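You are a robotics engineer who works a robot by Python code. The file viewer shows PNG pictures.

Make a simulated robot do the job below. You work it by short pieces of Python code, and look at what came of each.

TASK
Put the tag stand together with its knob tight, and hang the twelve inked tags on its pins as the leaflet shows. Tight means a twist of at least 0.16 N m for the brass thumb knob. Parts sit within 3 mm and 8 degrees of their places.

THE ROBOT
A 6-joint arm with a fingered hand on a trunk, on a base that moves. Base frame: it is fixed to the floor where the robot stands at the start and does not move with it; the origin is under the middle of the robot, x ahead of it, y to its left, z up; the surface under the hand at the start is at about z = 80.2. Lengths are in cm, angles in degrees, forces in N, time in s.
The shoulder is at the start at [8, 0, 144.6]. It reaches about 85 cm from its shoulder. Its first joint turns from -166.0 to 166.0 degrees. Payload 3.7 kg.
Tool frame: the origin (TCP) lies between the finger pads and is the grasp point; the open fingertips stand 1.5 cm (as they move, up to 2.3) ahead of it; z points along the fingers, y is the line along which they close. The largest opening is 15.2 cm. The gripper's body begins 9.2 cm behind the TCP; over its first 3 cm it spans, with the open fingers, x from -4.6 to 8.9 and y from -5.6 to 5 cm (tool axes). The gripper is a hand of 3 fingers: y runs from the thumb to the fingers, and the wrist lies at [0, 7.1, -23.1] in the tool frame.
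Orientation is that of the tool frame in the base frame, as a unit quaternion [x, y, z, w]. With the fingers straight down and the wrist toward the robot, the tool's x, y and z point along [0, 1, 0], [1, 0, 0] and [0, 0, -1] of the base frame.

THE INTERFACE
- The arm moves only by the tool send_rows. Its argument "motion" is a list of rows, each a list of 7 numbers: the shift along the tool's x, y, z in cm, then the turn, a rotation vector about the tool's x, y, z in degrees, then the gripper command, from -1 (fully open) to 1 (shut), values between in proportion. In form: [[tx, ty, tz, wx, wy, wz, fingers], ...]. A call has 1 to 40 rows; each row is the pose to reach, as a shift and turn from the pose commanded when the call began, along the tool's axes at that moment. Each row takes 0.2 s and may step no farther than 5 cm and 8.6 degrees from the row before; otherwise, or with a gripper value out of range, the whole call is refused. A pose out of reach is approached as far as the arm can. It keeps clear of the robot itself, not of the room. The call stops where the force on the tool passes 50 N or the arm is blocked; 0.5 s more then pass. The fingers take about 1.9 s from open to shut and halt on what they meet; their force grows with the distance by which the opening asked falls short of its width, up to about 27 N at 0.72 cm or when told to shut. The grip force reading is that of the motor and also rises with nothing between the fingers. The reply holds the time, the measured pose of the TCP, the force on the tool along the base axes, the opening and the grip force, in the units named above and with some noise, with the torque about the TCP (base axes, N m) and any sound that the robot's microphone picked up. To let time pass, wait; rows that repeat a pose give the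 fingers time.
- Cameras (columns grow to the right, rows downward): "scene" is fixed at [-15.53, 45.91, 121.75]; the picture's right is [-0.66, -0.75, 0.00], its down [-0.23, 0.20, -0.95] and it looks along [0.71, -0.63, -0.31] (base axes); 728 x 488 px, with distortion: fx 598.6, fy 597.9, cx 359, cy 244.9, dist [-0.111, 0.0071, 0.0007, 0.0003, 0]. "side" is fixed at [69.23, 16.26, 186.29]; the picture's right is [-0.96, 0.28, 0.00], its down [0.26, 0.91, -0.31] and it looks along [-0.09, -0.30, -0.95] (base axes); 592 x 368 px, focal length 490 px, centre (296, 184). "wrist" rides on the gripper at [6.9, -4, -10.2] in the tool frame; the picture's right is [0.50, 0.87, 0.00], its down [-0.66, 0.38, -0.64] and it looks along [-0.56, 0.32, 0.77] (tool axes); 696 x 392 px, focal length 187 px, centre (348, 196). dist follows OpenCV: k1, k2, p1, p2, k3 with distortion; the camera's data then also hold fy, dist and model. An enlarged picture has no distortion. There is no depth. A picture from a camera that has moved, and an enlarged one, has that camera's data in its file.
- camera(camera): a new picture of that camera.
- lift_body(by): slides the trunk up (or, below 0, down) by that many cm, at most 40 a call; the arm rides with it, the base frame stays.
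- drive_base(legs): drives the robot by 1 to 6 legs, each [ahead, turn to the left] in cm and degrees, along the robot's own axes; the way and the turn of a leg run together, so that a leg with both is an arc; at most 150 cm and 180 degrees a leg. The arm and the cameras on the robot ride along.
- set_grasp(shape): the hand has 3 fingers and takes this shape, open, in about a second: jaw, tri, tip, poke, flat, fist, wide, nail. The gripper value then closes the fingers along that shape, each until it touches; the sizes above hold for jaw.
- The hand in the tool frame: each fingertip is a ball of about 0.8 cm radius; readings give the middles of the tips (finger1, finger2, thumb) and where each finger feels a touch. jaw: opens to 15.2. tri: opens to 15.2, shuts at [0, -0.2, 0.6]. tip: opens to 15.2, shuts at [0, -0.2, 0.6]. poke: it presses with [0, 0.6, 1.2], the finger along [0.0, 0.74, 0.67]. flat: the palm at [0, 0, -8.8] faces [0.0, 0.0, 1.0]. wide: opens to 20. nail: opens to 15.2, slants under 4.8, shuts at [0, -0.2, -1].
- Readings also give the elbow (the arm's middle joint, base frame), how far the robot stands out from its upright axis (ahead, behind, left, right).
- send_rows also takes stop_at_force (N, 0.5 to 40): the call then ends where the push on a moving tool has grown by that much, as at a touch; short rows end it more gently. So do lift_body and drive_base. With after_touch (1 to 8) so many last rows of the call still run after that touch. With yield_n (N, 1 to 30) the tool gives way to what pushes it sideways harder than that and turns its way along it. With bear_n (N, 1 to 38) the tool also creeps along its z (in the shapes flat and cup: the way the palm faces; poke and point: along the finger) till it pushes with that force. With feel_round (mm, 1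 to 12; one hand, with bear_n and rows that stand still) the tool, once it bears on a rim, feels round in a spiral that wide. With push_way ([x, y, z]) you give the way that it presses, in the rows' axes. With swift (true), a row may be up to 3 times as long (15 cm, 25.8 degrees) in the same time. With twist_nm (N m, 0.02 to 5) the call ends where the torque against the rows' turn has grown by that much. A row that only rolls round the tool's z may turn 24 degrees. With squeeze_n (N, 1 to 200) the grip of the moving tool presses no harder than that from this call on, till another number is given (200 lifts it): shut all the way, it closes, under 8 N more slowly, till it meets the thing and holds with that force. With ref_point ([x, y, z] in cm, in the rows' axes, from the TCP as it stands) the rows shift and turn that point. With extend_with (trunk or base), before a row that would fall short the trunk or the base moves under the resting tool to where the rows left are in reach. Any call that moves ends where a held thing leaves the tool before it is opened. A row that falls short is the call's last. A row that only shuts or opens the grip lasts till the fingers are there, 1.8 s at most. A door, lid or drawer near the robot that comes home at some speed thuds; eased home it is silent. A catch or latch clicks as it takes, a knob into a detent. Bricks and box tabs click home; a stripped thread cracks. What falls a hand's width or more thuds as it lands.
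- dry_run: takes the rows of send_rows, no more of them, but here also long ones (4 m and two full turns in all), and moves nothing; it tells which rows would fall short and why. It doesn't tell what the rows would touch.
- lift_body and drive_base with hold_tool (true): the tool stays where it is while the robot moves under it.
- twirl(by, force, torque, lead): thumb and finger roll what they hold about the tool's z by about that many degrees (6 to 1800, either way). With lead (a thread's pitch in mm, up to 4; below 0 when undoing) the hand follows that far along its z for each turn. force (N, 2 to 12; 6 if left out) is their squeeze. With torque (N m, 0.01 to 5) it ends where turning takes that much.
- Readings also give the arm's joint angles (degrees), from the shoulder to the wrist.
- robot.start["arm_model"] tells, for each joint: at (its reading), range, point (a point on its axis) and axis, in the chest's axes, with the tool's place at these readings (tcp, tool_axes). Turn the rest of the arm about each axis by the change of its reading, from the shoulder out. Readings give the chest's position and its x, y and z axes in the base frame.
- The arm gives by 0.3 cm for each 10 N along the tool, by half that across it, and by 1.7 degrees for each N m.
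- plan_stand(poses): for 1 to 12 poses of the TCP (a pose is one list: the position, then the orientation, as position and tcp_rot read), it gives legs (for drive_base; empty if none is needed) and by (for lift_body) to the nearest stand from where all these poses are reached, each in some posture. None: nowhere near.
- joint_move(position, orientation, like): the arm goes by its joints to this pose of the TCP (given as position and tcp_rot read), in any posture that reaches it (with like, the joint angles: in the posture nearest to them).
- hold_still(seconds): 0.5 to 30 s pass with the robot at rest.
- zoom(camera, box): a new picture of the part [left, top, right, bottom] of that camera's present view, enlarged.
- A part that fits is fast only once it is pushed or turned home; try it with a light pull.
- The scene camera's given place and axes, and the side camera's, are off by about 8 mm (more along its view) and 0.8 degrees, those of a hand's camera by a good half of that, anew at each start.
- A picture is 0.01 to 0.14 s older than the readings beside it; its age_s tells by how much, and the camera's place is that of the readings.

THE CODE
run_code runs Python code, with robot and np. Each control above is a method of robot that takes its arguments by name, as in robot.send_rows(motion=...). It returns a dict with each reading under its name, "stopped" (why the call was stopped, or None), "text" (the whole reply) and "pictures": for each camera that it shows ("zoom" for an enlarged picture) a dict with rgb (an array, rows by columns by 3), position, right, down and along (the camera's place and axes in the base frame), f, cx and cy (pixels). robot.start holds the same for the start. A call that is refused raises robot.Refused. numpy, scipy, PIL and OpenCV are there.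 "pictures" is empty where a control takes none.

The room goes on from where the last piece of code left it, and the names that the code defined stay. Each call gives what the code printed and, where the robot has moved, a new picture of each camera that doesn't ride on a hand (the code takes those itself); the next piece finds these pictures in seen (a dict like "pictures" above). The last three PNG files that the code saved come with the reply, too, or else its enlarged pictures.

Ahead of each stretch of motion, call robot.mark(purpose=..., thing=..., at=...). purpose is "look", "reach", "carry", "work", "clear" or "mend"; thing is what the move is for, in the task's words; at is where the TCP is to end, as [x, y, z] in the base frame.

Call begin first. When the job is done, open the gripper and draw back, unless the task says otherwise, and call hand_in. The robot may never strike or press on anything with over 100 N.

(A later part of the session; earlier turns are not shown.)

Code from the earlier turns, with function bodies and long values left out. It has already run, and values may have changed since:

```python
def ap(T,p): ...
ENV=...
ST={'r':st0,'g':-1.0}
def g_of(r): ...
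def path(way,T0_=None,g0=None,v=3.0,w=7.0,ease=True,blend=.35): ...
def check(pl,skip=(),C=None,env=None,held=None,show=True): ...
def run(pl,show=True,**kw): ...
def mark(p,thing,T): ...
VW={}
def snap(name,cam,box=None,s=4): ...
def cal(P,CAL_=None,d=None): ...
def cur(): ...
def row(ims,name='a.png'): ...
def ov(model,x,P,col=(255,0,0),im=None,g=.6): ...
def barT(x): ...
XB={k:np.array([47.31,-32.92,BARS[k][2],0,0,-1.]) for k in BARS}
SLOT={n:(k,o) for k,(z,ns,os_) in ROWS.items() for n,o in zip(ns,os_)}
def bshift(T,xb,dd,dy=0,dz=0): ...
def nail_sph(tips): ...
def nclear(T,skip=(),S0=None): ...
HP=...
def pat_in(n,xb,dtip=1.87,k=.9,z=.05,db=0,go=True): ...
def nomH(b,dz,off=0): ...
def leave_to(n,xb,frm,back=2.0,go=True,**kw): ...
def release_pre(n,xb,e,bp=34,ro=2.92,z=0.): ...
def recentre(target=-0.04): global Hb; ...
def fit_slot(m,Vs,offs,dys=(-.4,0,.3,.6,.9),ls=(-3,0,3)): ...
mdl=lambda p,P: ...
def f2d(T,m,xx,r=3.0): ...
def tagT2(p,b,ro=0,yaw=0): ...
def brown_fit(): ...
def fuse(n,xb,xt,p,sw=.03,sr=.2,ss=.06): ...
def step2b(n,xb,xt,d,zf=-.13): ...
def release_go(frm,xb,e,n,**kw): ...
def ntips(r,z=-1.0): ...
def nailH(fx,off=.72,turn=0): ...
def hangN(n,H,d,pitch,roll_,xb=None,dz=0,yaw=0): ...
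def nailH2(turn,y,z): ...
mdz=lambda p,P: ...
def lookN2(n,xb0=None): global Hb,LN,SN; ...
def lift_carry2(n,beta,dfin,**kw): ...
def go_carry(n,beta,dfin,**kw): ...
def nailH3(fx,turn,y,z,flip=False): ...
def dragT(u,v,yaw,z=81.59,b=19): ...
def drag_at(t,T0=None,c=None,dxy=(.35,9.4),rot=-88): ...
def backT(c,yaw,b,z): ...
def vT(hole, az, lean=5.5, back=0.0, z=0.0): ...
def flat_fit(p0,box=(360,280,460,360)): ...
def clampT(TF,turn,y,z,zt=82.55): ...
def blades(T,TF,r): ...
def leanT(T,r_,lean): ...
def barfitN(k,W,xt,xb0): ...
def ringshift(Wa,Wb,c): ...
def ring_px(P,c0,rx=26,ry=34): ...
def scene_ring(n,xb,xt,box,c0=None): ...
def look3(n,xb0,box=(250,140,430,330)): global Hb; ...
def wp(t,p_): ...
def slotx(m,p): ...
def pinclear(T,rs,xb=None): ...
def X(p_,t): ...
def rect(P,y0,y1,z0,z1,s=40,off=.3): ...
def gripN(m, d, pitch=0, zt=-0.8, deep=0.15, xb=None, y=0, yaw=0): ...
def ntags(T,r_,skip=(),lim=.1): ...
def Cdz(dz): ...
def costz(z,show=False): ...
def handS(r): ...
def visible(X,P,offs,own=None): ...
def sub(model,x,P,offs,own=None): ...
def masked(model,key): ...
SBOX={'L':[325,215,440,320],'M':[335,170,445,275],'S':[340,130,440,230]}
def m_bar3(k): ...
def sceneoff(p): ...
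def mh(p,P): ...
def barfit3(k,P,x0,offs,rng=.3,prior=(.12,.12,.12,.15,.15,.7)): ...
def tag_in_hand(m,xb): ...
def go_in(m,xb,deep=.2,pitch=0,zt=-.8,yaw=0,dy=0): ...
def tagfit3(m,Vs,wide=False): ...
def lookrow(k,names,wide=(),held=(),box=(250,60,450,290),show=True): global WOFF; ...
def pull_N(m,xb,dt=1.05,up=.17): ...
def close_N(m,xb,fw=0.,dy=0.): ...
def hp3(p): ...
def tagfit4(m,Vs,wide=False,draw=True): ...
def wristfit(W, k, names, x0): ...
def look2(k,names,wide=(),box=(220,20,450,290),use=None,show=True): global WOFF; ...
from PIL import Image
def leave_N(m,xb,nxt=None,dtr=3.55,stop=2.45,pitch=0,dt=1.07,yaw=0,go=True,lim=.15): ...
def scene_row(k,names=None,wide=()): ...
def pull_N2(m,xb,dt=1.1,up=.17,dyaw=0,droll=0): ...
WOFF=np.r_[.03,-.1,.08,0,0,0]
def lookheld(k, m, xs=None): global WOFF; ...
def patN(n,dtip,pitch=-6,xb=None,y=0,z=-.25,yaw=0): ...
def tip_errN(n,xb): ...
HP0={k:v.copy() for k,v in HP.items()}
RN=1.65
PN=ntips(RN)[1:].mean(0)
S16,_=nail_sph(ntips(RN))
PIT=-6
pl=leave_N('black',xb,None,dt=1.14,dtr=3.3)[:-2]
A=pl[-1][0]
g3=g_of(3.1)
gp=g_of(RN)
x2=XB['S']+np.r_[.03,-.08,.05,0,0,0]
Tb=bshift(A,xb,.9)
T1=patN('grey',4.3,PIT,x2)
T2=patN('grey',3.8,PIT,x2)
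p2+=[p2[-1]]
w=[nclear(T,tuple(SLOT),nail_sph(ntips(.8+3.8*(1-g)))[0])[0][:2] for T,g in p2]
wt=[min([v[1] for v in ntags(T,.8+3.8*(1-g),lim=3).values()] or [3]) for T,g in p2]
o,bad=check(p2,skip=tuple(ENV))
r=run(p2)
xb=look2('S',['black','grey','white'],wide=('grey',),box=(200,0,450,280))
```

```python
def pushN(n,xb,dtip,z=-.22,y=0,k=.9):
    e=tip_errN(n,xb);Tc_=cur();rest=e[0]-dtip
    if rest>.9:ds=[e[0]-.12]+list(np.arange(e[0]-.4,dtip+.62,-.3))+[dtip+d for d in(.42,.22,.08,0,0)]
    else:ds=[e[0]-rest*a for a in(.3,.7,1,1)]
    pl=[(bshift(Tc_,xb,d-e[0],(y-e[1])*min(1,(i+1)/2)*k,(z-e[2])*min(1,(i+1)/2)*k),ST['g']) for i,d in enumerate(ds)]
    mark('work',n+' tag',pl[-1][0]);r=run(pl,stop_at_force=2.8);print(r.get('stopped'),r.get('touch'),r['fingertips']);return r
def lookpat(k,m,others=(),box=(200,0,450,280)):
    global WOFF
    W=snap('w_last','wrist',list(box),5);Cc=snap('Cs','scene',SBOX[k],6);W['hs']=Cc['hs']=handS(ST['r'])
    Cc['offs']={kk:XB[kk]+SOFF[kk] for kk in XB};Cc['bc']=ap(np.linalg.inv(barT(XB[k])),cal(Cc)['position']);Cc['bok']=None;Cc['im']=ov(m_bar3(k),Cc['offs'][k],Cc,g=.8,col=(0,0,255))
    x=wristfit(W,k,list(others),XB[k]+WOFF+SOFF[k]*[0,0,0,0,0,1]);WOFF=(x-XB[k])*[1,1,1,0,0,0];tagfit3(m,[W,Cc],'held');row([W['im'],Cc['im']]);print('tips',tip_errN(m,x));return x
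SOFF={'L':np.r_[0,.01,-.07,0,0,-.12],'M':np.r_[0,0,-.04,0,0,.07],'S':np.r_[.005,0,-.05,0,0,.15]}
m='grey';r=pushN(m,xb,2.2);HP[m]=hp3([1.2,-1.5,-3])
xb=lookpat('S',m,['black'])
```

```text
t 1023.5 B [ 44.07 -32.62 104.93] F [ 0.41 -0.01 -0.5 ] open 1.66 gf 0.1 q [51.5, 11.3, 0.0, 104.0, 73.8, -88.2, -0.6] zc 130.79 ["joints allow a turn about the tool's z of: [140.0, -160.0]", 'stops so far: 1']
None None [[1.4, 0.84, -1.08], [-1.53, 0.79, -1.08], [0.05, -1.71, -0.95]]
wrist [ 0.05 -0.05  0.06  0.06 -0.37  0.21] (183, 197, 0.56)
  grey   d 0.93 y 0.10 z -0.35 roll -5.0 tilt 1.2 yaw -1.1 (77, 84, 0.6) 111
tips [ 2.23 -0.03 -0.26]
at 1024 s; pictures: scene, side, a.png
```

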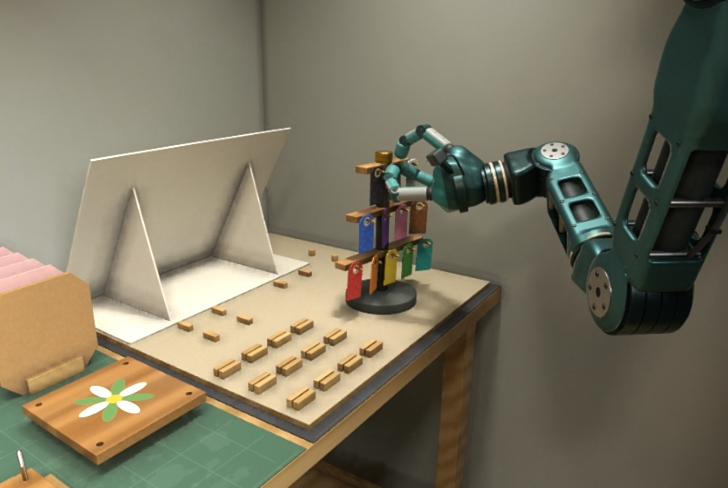

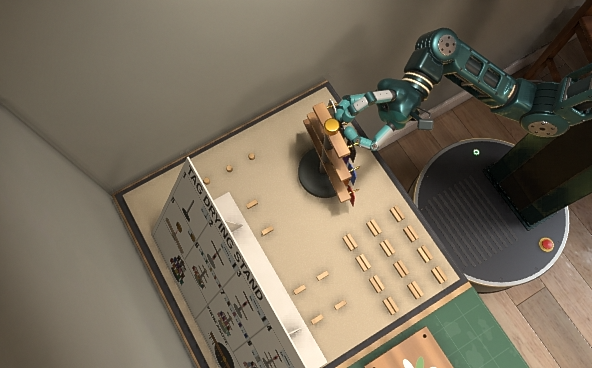

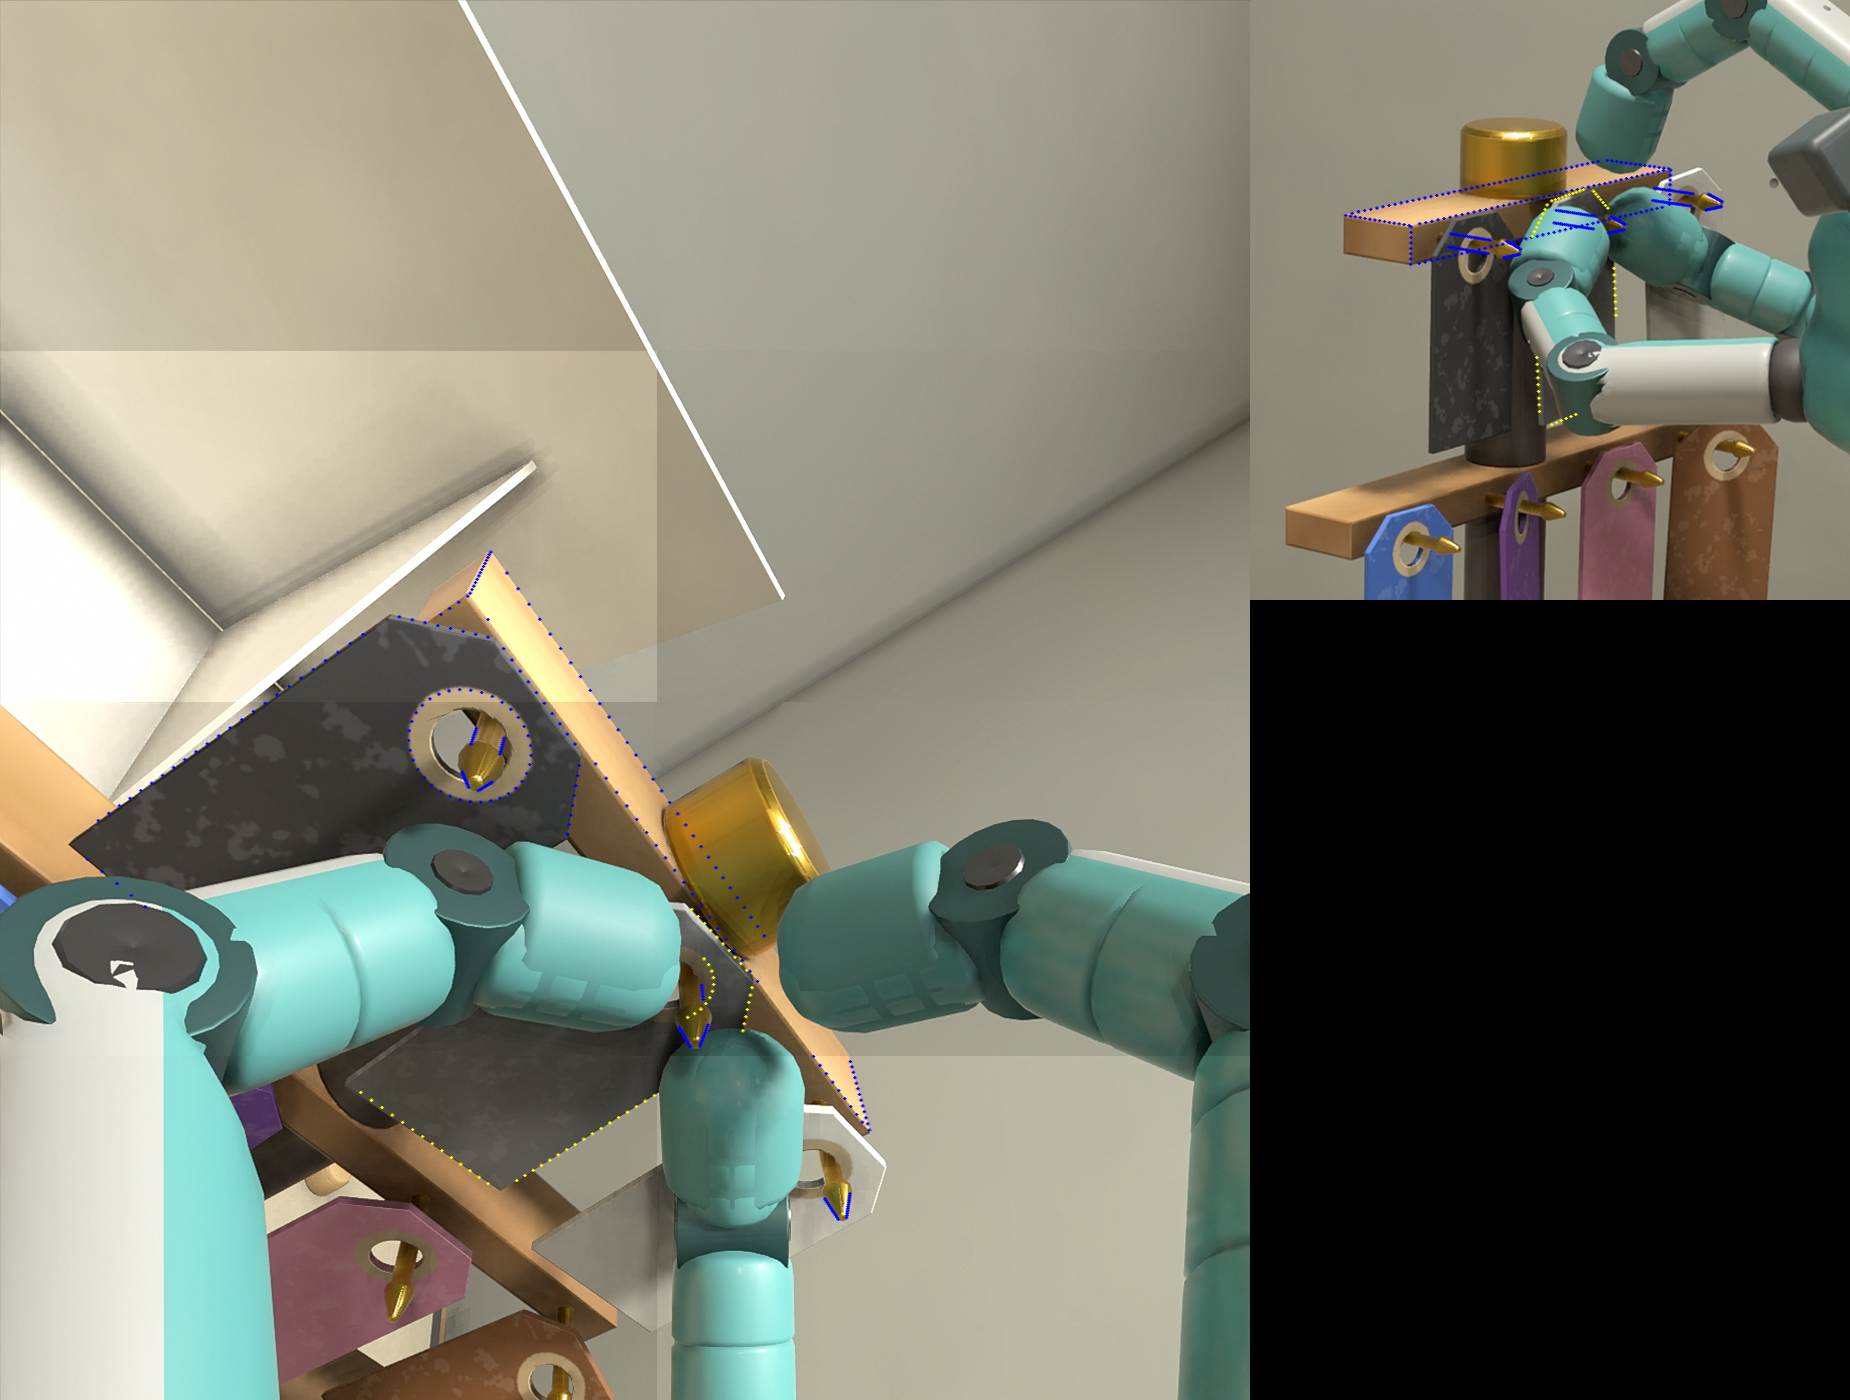

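```python
p0=HP[m].copy()
for Vs in([VW['w_last'],VW['Cs']],[VW['Cs']],[VW['w_last']]):
    HP[m]=hp3([1.05,-3,-1]);tagfit4(m,Vs,draw=False)
HP[m]=hp3([1.0,-4,-1])
Image.fromarray(VW['Cs']['rgb'][150:480,150:520]).resize((1110,990),Image.LANCZOS).save('z.png')
```

```text
grey   d 1.04 roll -5.9 yaw -1.6 (55, 66, 0.57) 109
  grey   d 1.03 roll -4.4 yaw 0.2 (28, 28, 0.32) 39
  grey   d 1.12 roll -6.3 yaw 1.4 (46, 47, 0.54) 61
at 1024 s; pictures: z.png
```

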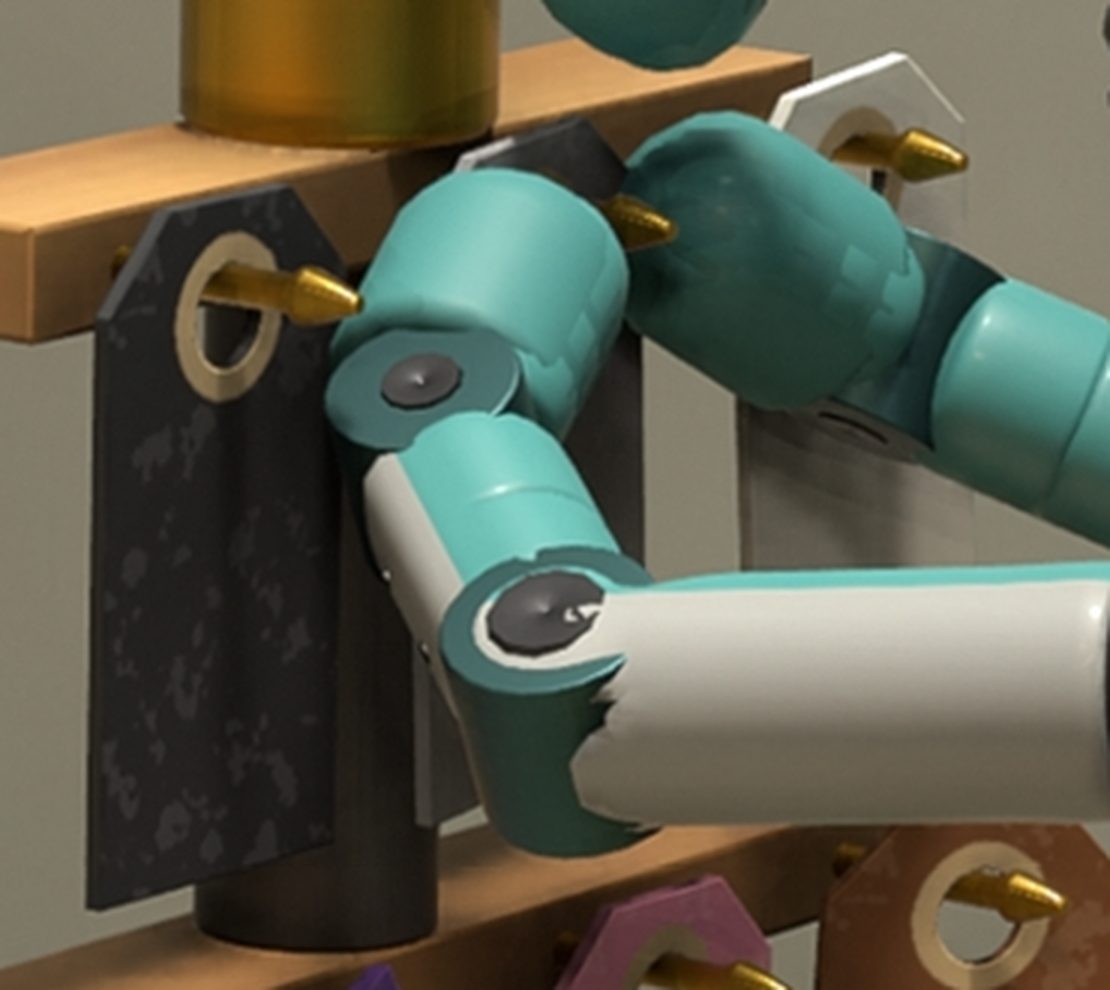

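```python
def to_next(m,xb,nxt,dtr=4.25,stop=3.8,go=True):
    e=tip_errN(m,xb);Tc_=cur();g=ST['g'];k2=SLOT[nxt][0];x2=XB[k2]+WOFF+SOFF[k2]*[0,0,0,0,0,1]
    A=bshift(Tc_,xb,.25);Tb=bshift(Tc_,xb,dtr-e[0]);T1=patN(nxt,dtr,PIT,x2);T2=patN(nxt,stop,PIT,x2)
    p1=[(A,g),(bshift(Tc_,xb,.8),g)];p2=path([(Tb,g),(T1,g),(T2,g)],T0_=p1[-1][0],g0=g,v=1.8,w=4,blend=.2);p2+=[p2[-1]];pl=p1+p2
    w=[nclear(T,tuple(SLOT),S16)[0][:2] for T,g_ in pl];wt=[min([v[1] for v in ntags(T,RN,lim=3,skip=(m,)).values()] or [3]) for T,g_ in pl];print(w,wt)
    o,bad=check(pl,skip=tuple(ENV));assert not bad and min(a[0] for a in w[2:])>.15
    if not go:return pl
    mark('reach',nxt+' tag',patN(nxt,2.2,PIT,x2));return run(pl)
r=to_next('grey',xb,'white')
xb=look2('S',['black','grey','white'],box=(200,0,450,280));print(tip_errN('white',xb))
```

```text
[(0.15, 'pS1'), (0.24, 'pS1'), (0.76, 'pS1'), (0.75, 'pS1'), (0.65, 'pS0'), (1.06, 'pS0'), (0.65, 'pS0'), (0.65, 'pS0')] [0.17, 0.71, 1.56, 1.72, 1.71, 1.71, 1.26, 1.26]
rows 8 unreach [] clear [(8.82, 'wall', 'wrist', 6), (10.3, 'column', 'arm', 2), (17.87, 'pS0', 'wrist', 0)]
  qmin [ 52.   9.  99.  74. -94.  -4.] qmax [ 58.  14. 107.  76. -88.  -1.] maxstep [2. 2. 3. 1. 2. 1.]
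t 1025.4 B [ 42.2  -36.78 104.84] F [ 0.75  0.11 -0.1 ] open 1.66 gf 0.0 q [57.8, 14.7, 0.0, 99.1, 76.3, -92.9, -3.8] zc 130.79 ["joints allow a turn about the tool's z of: [160.0, -160.0]", 'stops so far: 1']
scene [ 0.01  0.01 -0.05  0.    0.    0.26] (136, 138, 0.48)
  black  d 1.06 roll 0.1 yaw 0.0 (96, 99, 0.48) 124
  grey   d 1.10 roll -6.0 yaw 0.3 (115, 115, 0.39) 124
  white  d 1.41 roll -6.0 yaw -2.6 (74, 76, 0.59) 85
wrist [ 0.02 -0.25 -0.02 -0.02 -0.23 -0.01] (326, 336, 0.53)
[ 3.77 -0.02 -0.13]
at 1025 s; pictures: scene, side, a.png
```

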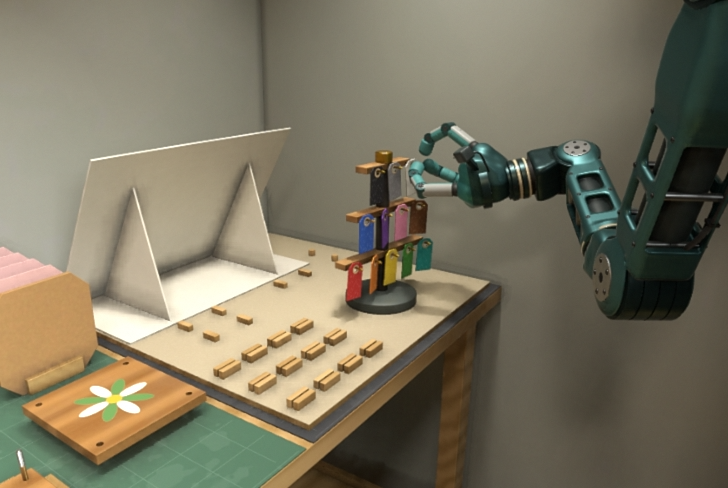

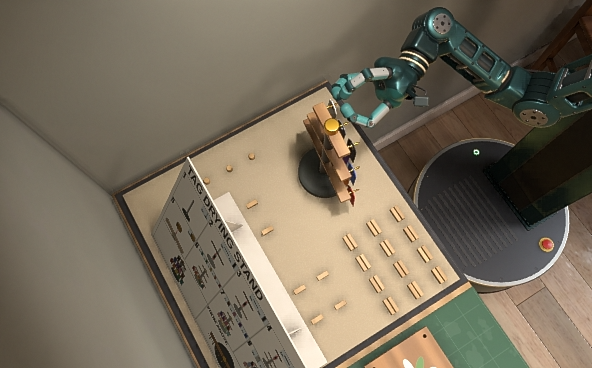

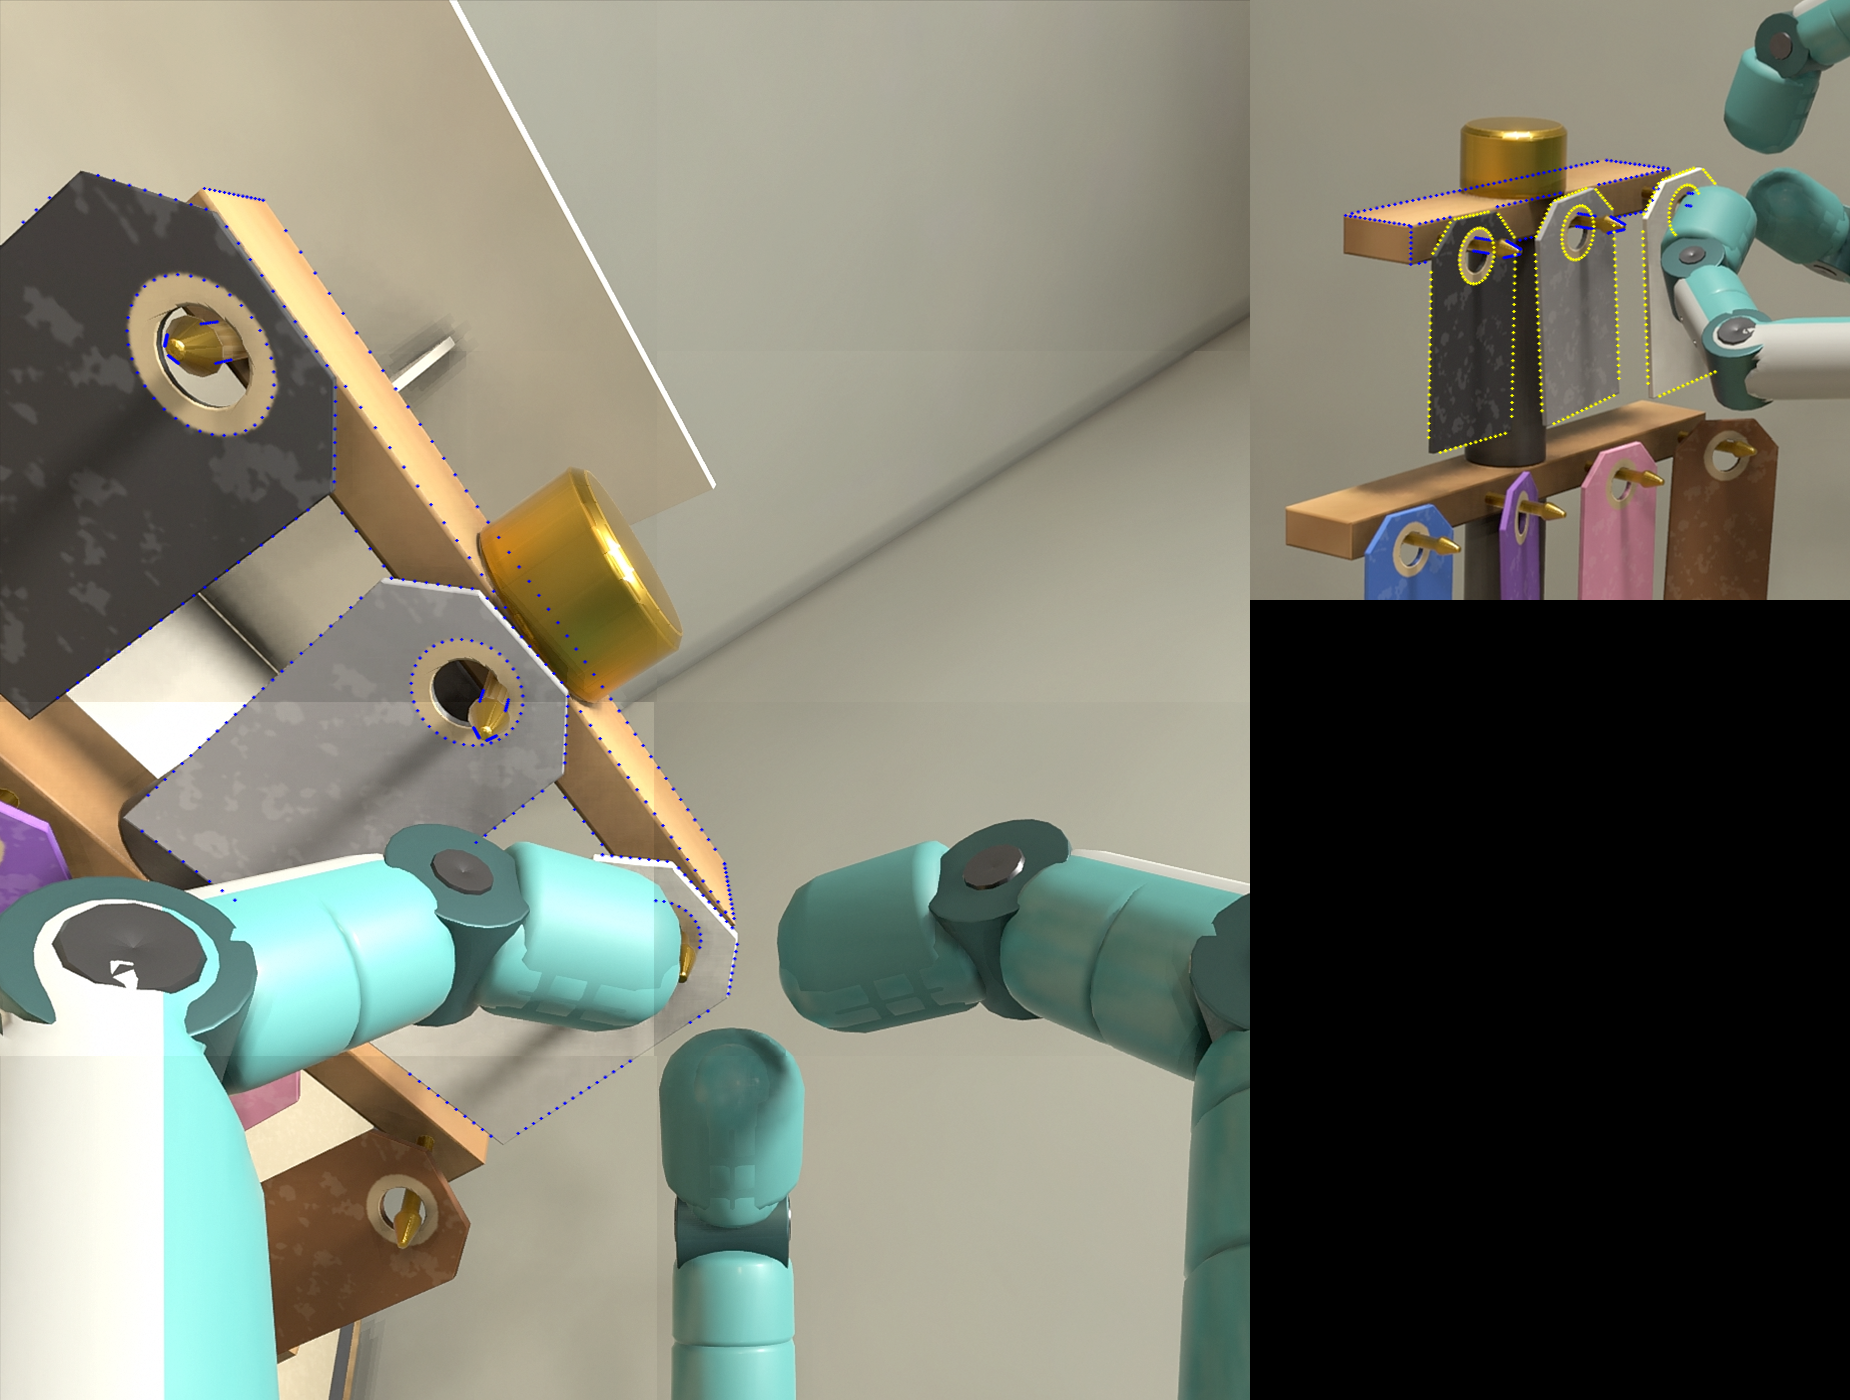

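```python
def pushN(n,xb,dtip,z=-.22,y0=0,y1=0,k=.9,dc=None):
    e=tip_errN(n,xb);Tc_=cur();rest=e[0]-dtip;dc=HP[n][0]+1.13 if dc is None else dc
    if rest>.9:ds=[e[0]-.12]+list(np.arange(e[0]-.4,dtip+.62,-.3))+[dtip+d for d in(.42,.25,.1,0,0)]
    else:ds=[e[0]-rest*a for a in(.3,.7,1,1)]
    pl=[]
    for i,d in enumerate(ds):
        f=min(1,(i+1)/2)*k;a=float(np.clip((dc-d)/max(dc-dtip,.1),0,1));pl.append((bshift(Tc_,xb,d-e[0],(y0-e[1])*f+(y1-y0)*a,(z-e[2])*f),ST['g']))
    mark('work',n+' tag',pl[-1][0]);r=run(pl,stop_at_force=2.8);print(r.get('stopped'),r.get('touch'),r['fingertips']);return r
def lookpat(k,m,others=(),box=(200,0,450,280)):
    global WOFF
    W=snap('w_last','wrist',list(box),5);Cc=snap('Cs','scene',SBOX[k],6);W['hs']=Cc['hs']=handS(ST['r'])
    Cc['offs']={kk:XB[kk]+SOFF[kk] for kk in XB};Cc['bc']=ap(np.linalg.inv(barT(XB[k])),cal(Cc)['position']);Cc['bok']=None;Cc['im']=ov(m_bar3(k),Cc['offs'][k],Cc,g=.8,col=(0,0,255))
    x=wristfit(W,k,list(others),XB[k]+WOFF+SOFF[k]*[0,0,0,0,0,1]);WOFF=(x-XB[k])*[1,1,1,0,0,0];p0=HP[m].copy()
    tagfit3(m,[W,Cc],'held');HP[m]=p0.copy();tagfit4(m,[Cc],draw=False);HP[m]=p0.copy();tagfit4(m,[W,Cc],draw=False);row([W['im'],Cc['im']]);print('tips',tip_errN(m,x));return x
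m='white';r=pushN(m,xb,2.17,y0=.1,y1=-.1);HP[m]=hp3([1.05,-2,0])
xb=lookpat('S',m,['black','grey'])
```

```text
t 1027.3 B [ 43.67 -36.94 104.9 ] F [ 0.66  0.13 -0.2 ] open 1.66 gf 0.0 q [56.1, 16.2, 0.0, 96.7, 75.6, -91.1, -4.4] zc 130.79 ["joints allow a turn about the tool's z of: [150.0, -150.0]", 'stops so far: 1']
None None [[1.4, 0.84, -1.08], [-1.53, 0.79, -1.08], [0.05, -1.71, -0.95]]
wrist [ 0.03  0.    0.09  0.   -0.29  0.17] (250, 264, 0.62)
  white  d 1.15 y 0.19 z -0.31 roll -5.5 tilt 0.6 yaw -0.5 (91, 91, 0.42) 99
  white  d 1.16 roll -5.7 yaw 0.1 (36, 36, 0.55) 39
  white  d 1.17 roll -6.2 yaw -0.2 (71, 74, 0.61) 108
tips [ 2.32 -0.03 -0.26]
at 1027 s; pictures: scene, side, a.png
```

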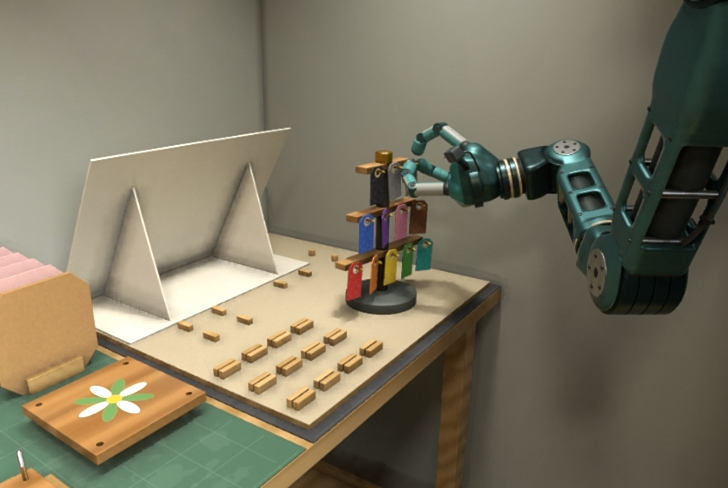

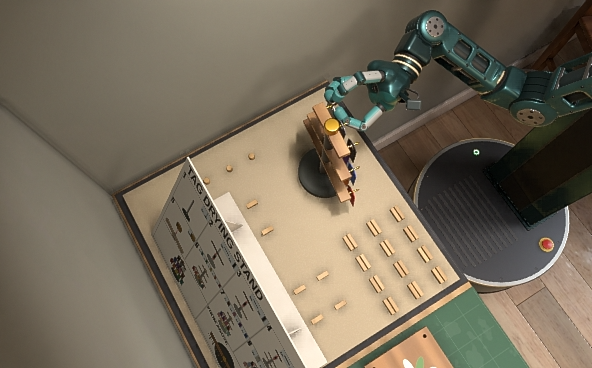

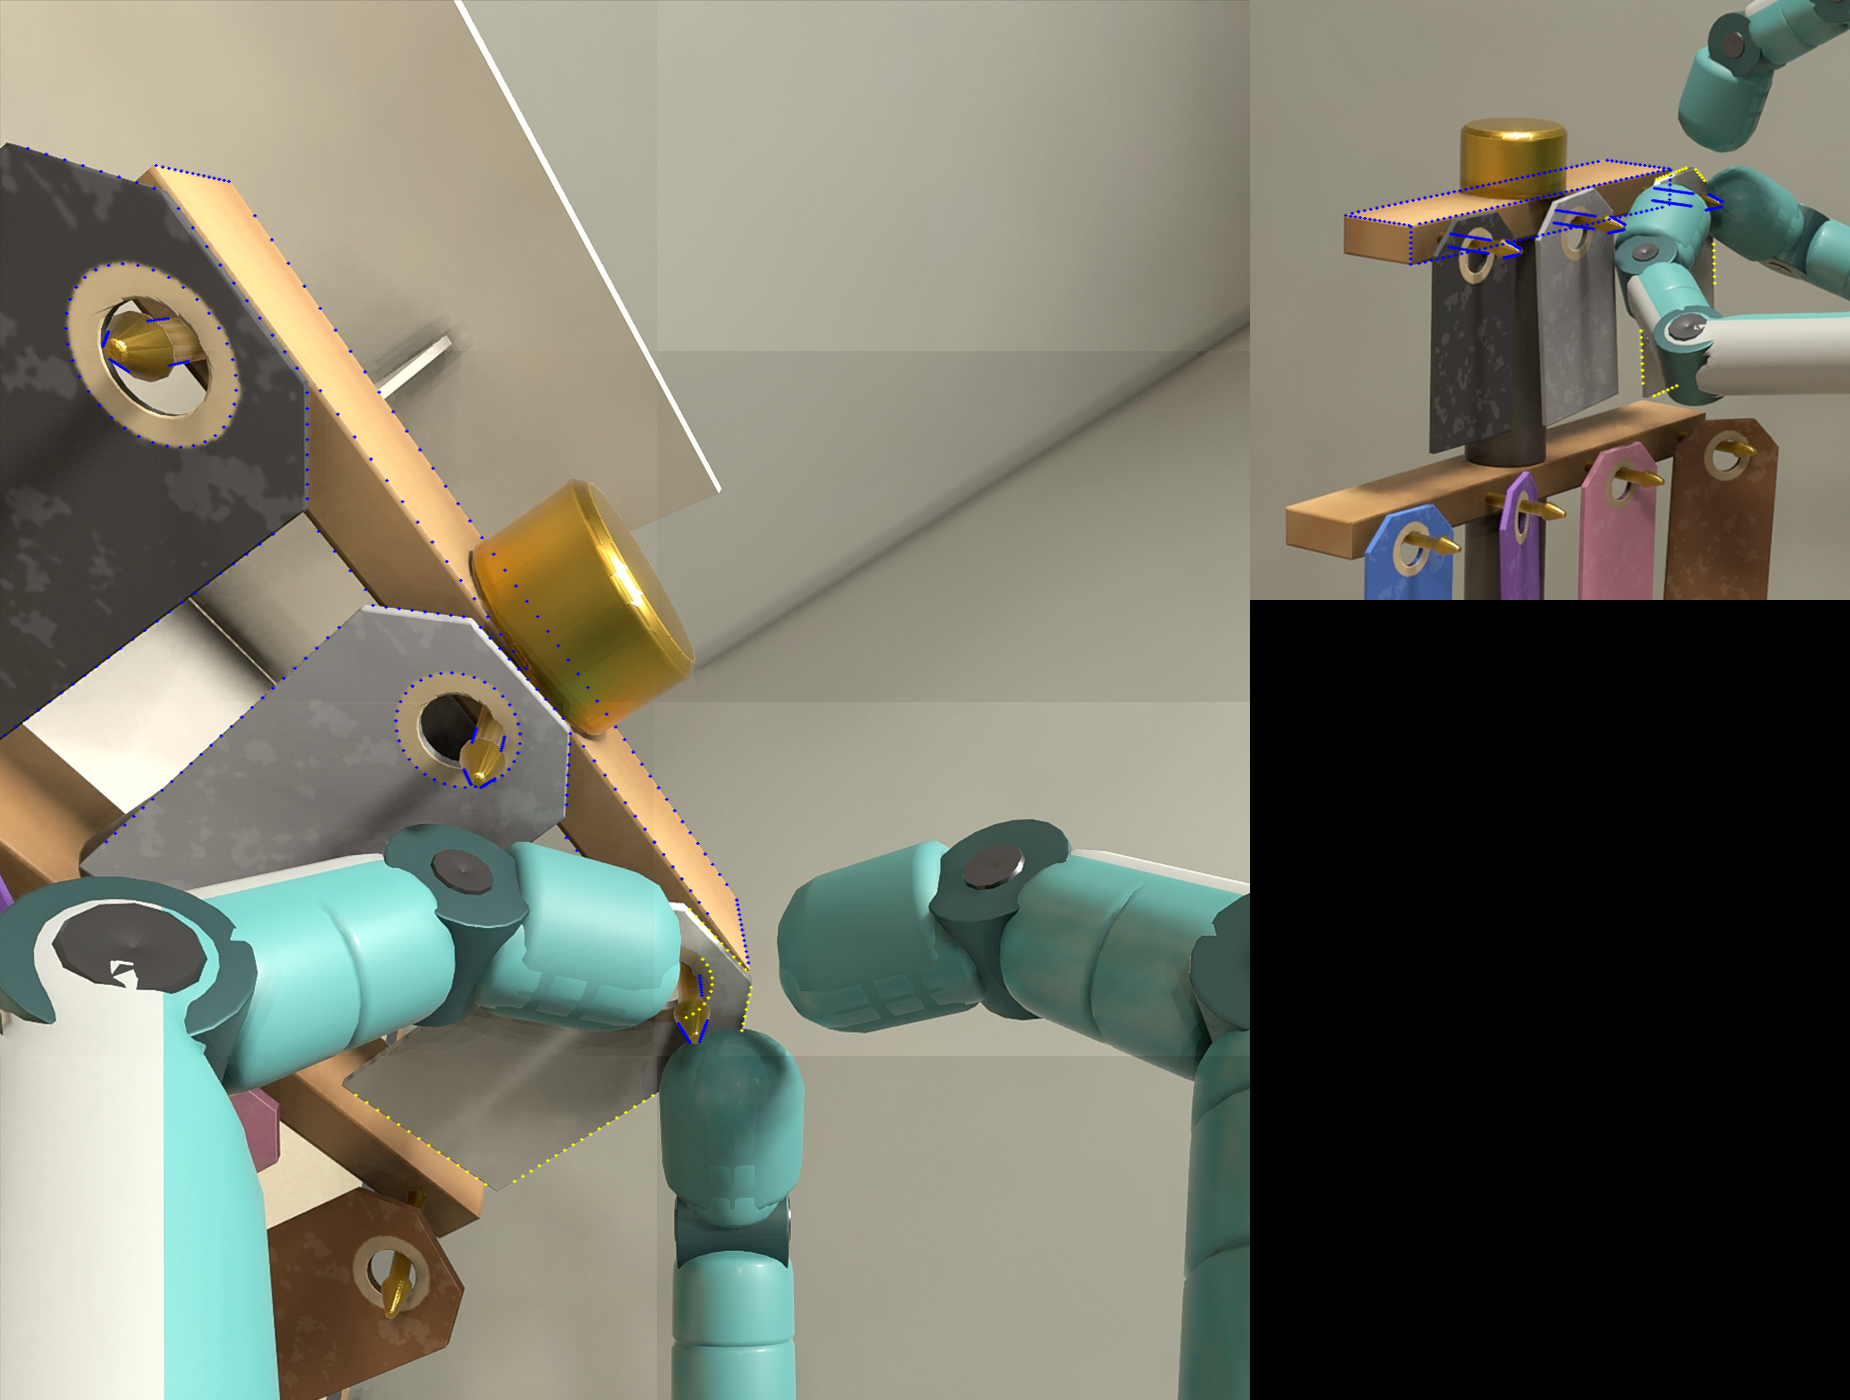

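```python
def nudge(m,xb,dd,dy=0):
    Tc_=cur();pl=[(bshift(Tc_,xb,-dd*a,dy*a),ST['g']) for a in(.4,.8,1,1)];mark('work',m+' tag',pl[-1][0]);r=run(pl,stop_at_force=2.8);HP[m][0]-=dd;print(r.get('stopped'),r.get('touch'));return r
r=nudge(m,xb,.14,-.1)
xb=lookpat('S',m,['black','grey'])
```

```text
t 1028.3 B [ 43.72 -37.02 104.79] F [-0.55  0.25  0.2 ] open 1.66 gf 0.0 q [56.0, 16.6, 0.0, 96.1, 75.5, -91.0, -4.6] zc 130.79 ["joints allow a turn about the tool's z of: [150.0, -150.0]", 'stops so far: 1']
None None
wrist [-0.   -0.02  0.13 -0.11 -0.24  0.51] (263, 278, 0.65)
  white  d 0.90 y 0.12 z -0.33 roll -5.4 tilt -1.4 yaw -1.1 (84, 86, 0.48) 97
  white  d 0.90 roll -1.1 yaw 0.0 (30, 34, 0.48) 41
  white  d 0.89 roll -4.5 yaw -2.7 (57, 67, 0.63) 101
tips [ 2.14 -0.15 -0.28]
at 1028 s; pictures: scene, side, a.png
```

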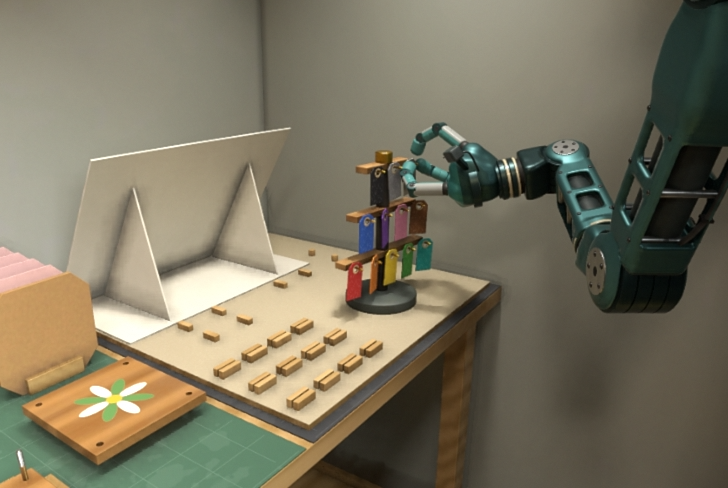

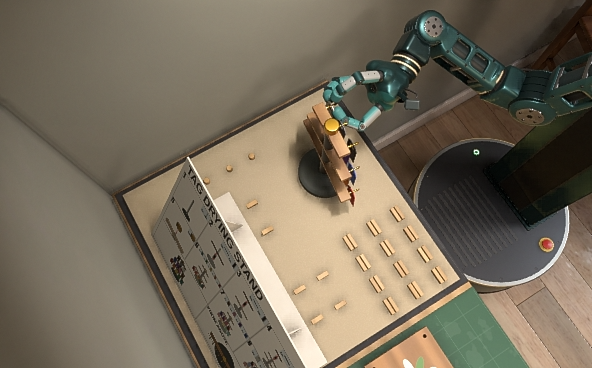

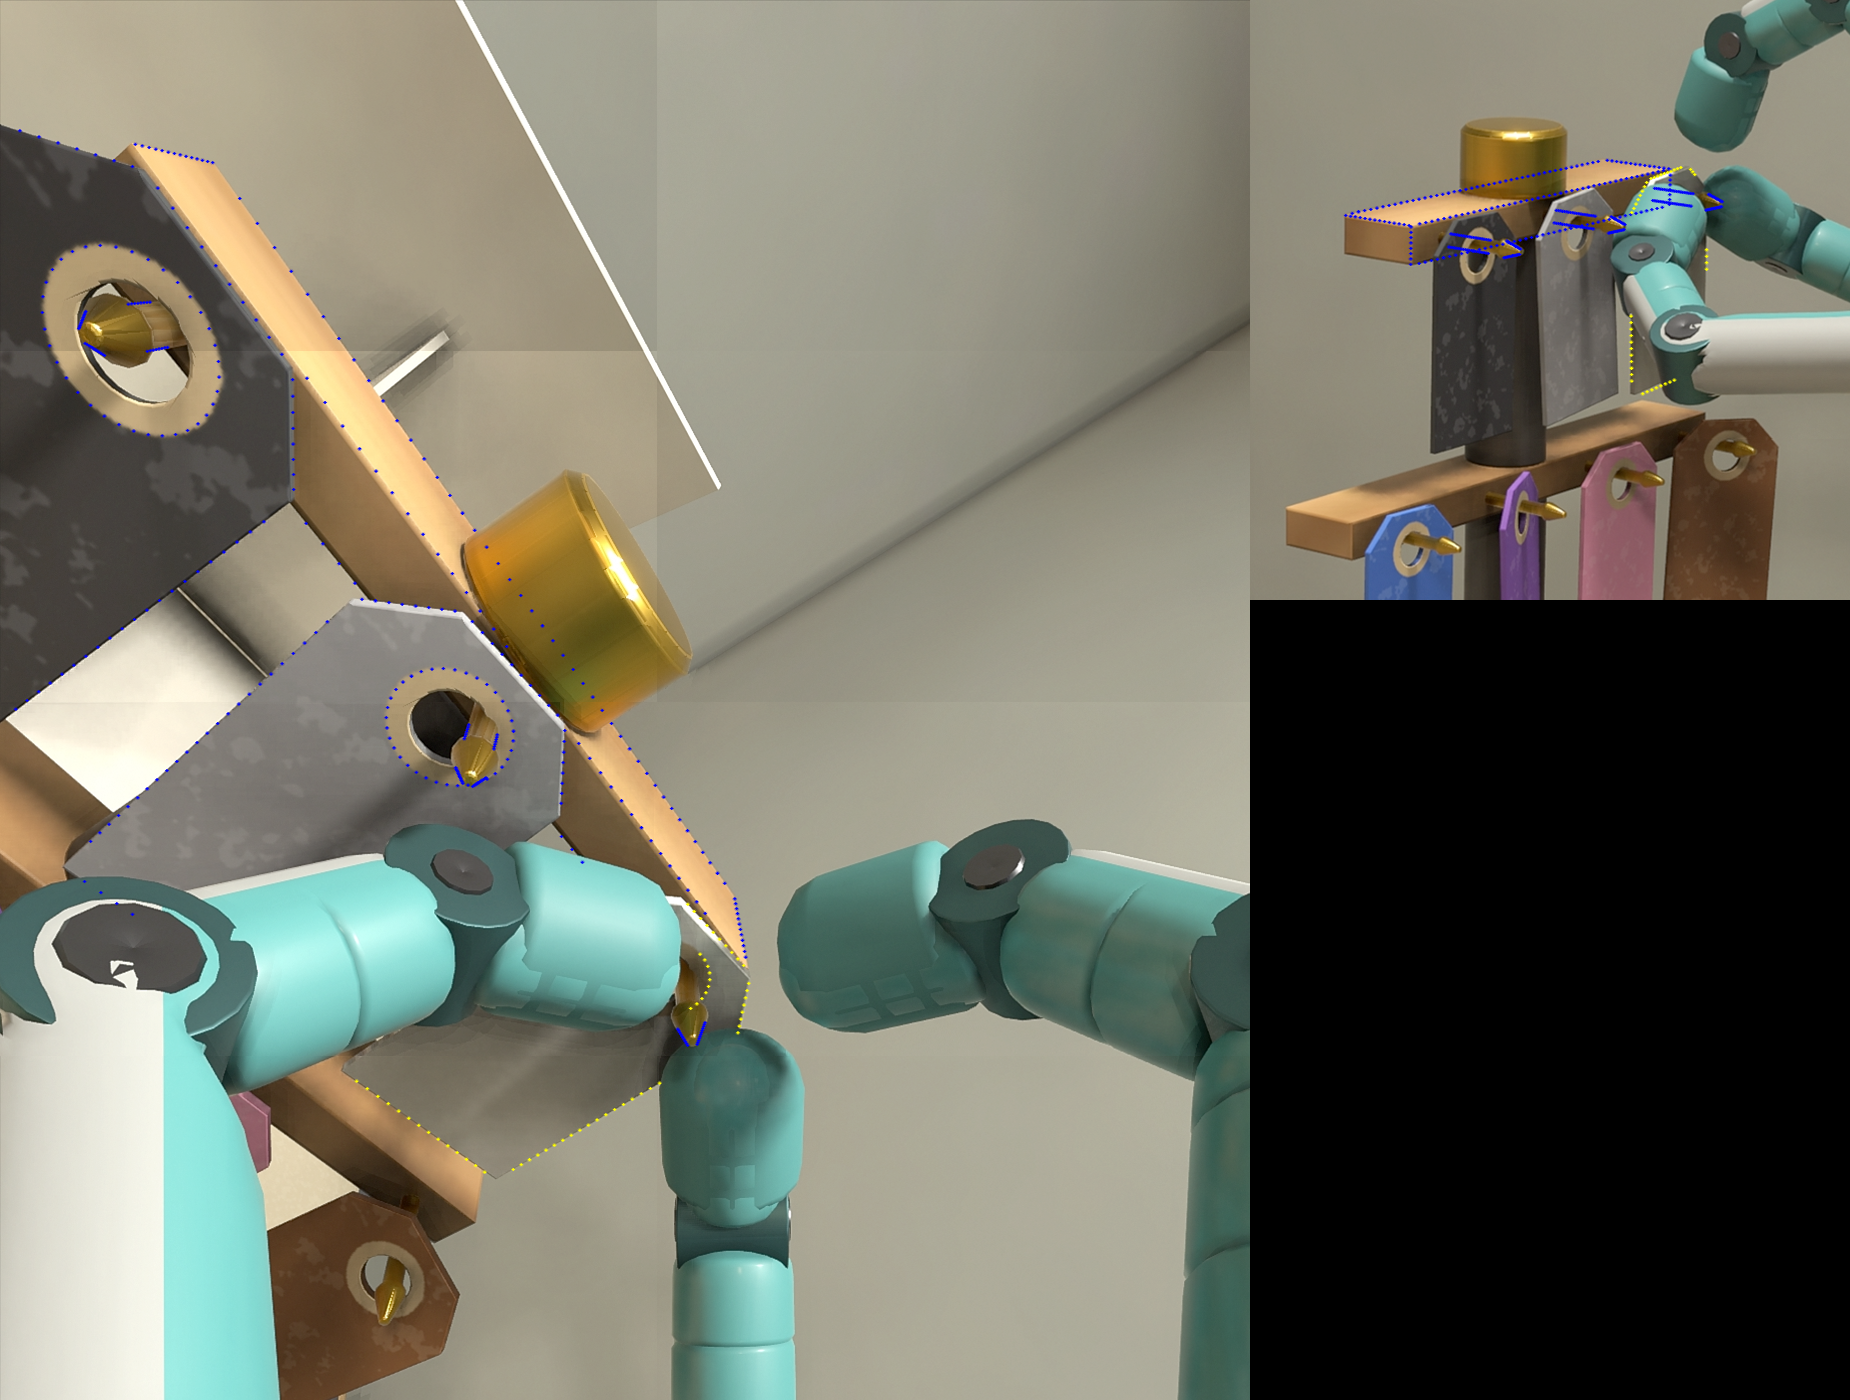

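```python
def to_next(m,xb,nxt,dtr=4.25,stop=3.8,go=True):
    e=tip_errN(m,xb);Tc_=cur();g=ST['g'];k2=SLOT[nxt][0];x2=XB[k2]+WOFF+SOFF[k2]*[0,0,0,0,0,1]
    A=bshift(Tc_,xb,.25,-e[1]*.8);Tb=bshift(Tc_,xb,dtr-e[0],-e[1]);T1=patN(nxt,dtr,PIT,x2);T2=patN(nxt,stop,PIT,x2)
    p1=[(A,g),(bshift(Tc_,xb,.8,-e[1]),g)];p2=path([(Tb,g),(T1,g),(T2,g)],T0_=p1[-1][0],g0=g,v=1.8,w=4,blend=.2);p2+=[p2[-1]];pl=p1+p2
    w=[nclear(T,tuple(SLOT),S16)[0][:2] for T,g_ in pl];wt=[min([v[1] for v in ntags(T,RN,lim=3,skip=(m,)).values()] or [3]) for T,g_ in pl];print(w,wt)
    o,bad=check(pl,skip=tuple(ENV));assert not bad and min(a[0] for a in w[2:])>.15
    if not go:return pl
    mark('reach',nxt+' tag',patN(nxt,2.2,PIT,x2));return run(pl)
r=to_next('white',xb,'brown',stop=3.9)
a=scene_row('S')
xb=look2('M',['blue','purple','pink','brown'],box=(200,0,450,280),use=['purple','pink','brown']);print(tip_errN('brown',xb))
```

```text
[(0.16, 'pS0'), (0.21, 'pS0'), (0.64, 'pS0'), (1.14, 'pS0'), (1.07, 'pS0'), (1.67, 'pM1'), (1.25, 'pM0'), (1.17, 'pM0'), (0.9, 'pM0'), (0.9, 'pM0')] [0.57, 1.06, 1.85, 2.38, 2.44, 2.05, 1.32, 0.94, 0.57, 0.57]
rows 10 unreach [] clear [(6.59, 'wall', 'wrist', 8), (10.5, 'column', 'arm', 3), (18.4, 'table', 'wrist', 8), (18.59, 'pS0', 'wrist', 0), (20.67, 'pM0', 'wrist', 5)]
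  qmin [ 56.  14.  81.  75. -93. -20.] qmax [ 60.  16.  99.  76. -91.  -4.] maxstep [1. 1. 4. 0. 1. 4.]
t 1030.5 B [ 41.79 -39.08  97.56] F [0.08 0.29 0.  ] open 1.66 gf 0.0 q [60.0, 16.5, 0.0, 80.6, 76.0, -91.7, -20.4] zc 130.79 ["joints allow a turn about the tool's z of: [150.0, -150.0]", 'stops so far: 1']
S scene [ 0.03  0.02 -0.05  0.    0.    1.03] (155, 162, 0.53)
  black  d 1.06 roll -0.0 yaw -0.2 (91, 97, 0.48) 124
  grey   d 1.10 roll -5.8 yaw 0.0 (115, 115, 0.35) 124
  white  d 1.07 roll -5.4 yaw -1.4 (111, 112, 0.42) 124
scene [ 0.   -0.   -0.04  0.    0.    0.14] (223, 235, 0.47)
  blue   d 0.91 roll 0.4 yaw -2.3 (97, 98, 0.62) 124
  purple d 1.19 roll -8.3 yaw 20.7 (69, 82, 0.71) 124
  pink   d 1.08 roll 0.5 yaw -1.1 (106, 106, 0.53) 124
  brown  d 1.49 roll 2.0 yaw -29.9 (75, 76, 0.59) 85
wrist [ 0.03 -0.04  0.06  0.   -0.    0.25] (243, 264, 0.56)
[ 3.89 -0.08 -0.34]
at 1031 s; pictures: scene, side, a.png
```

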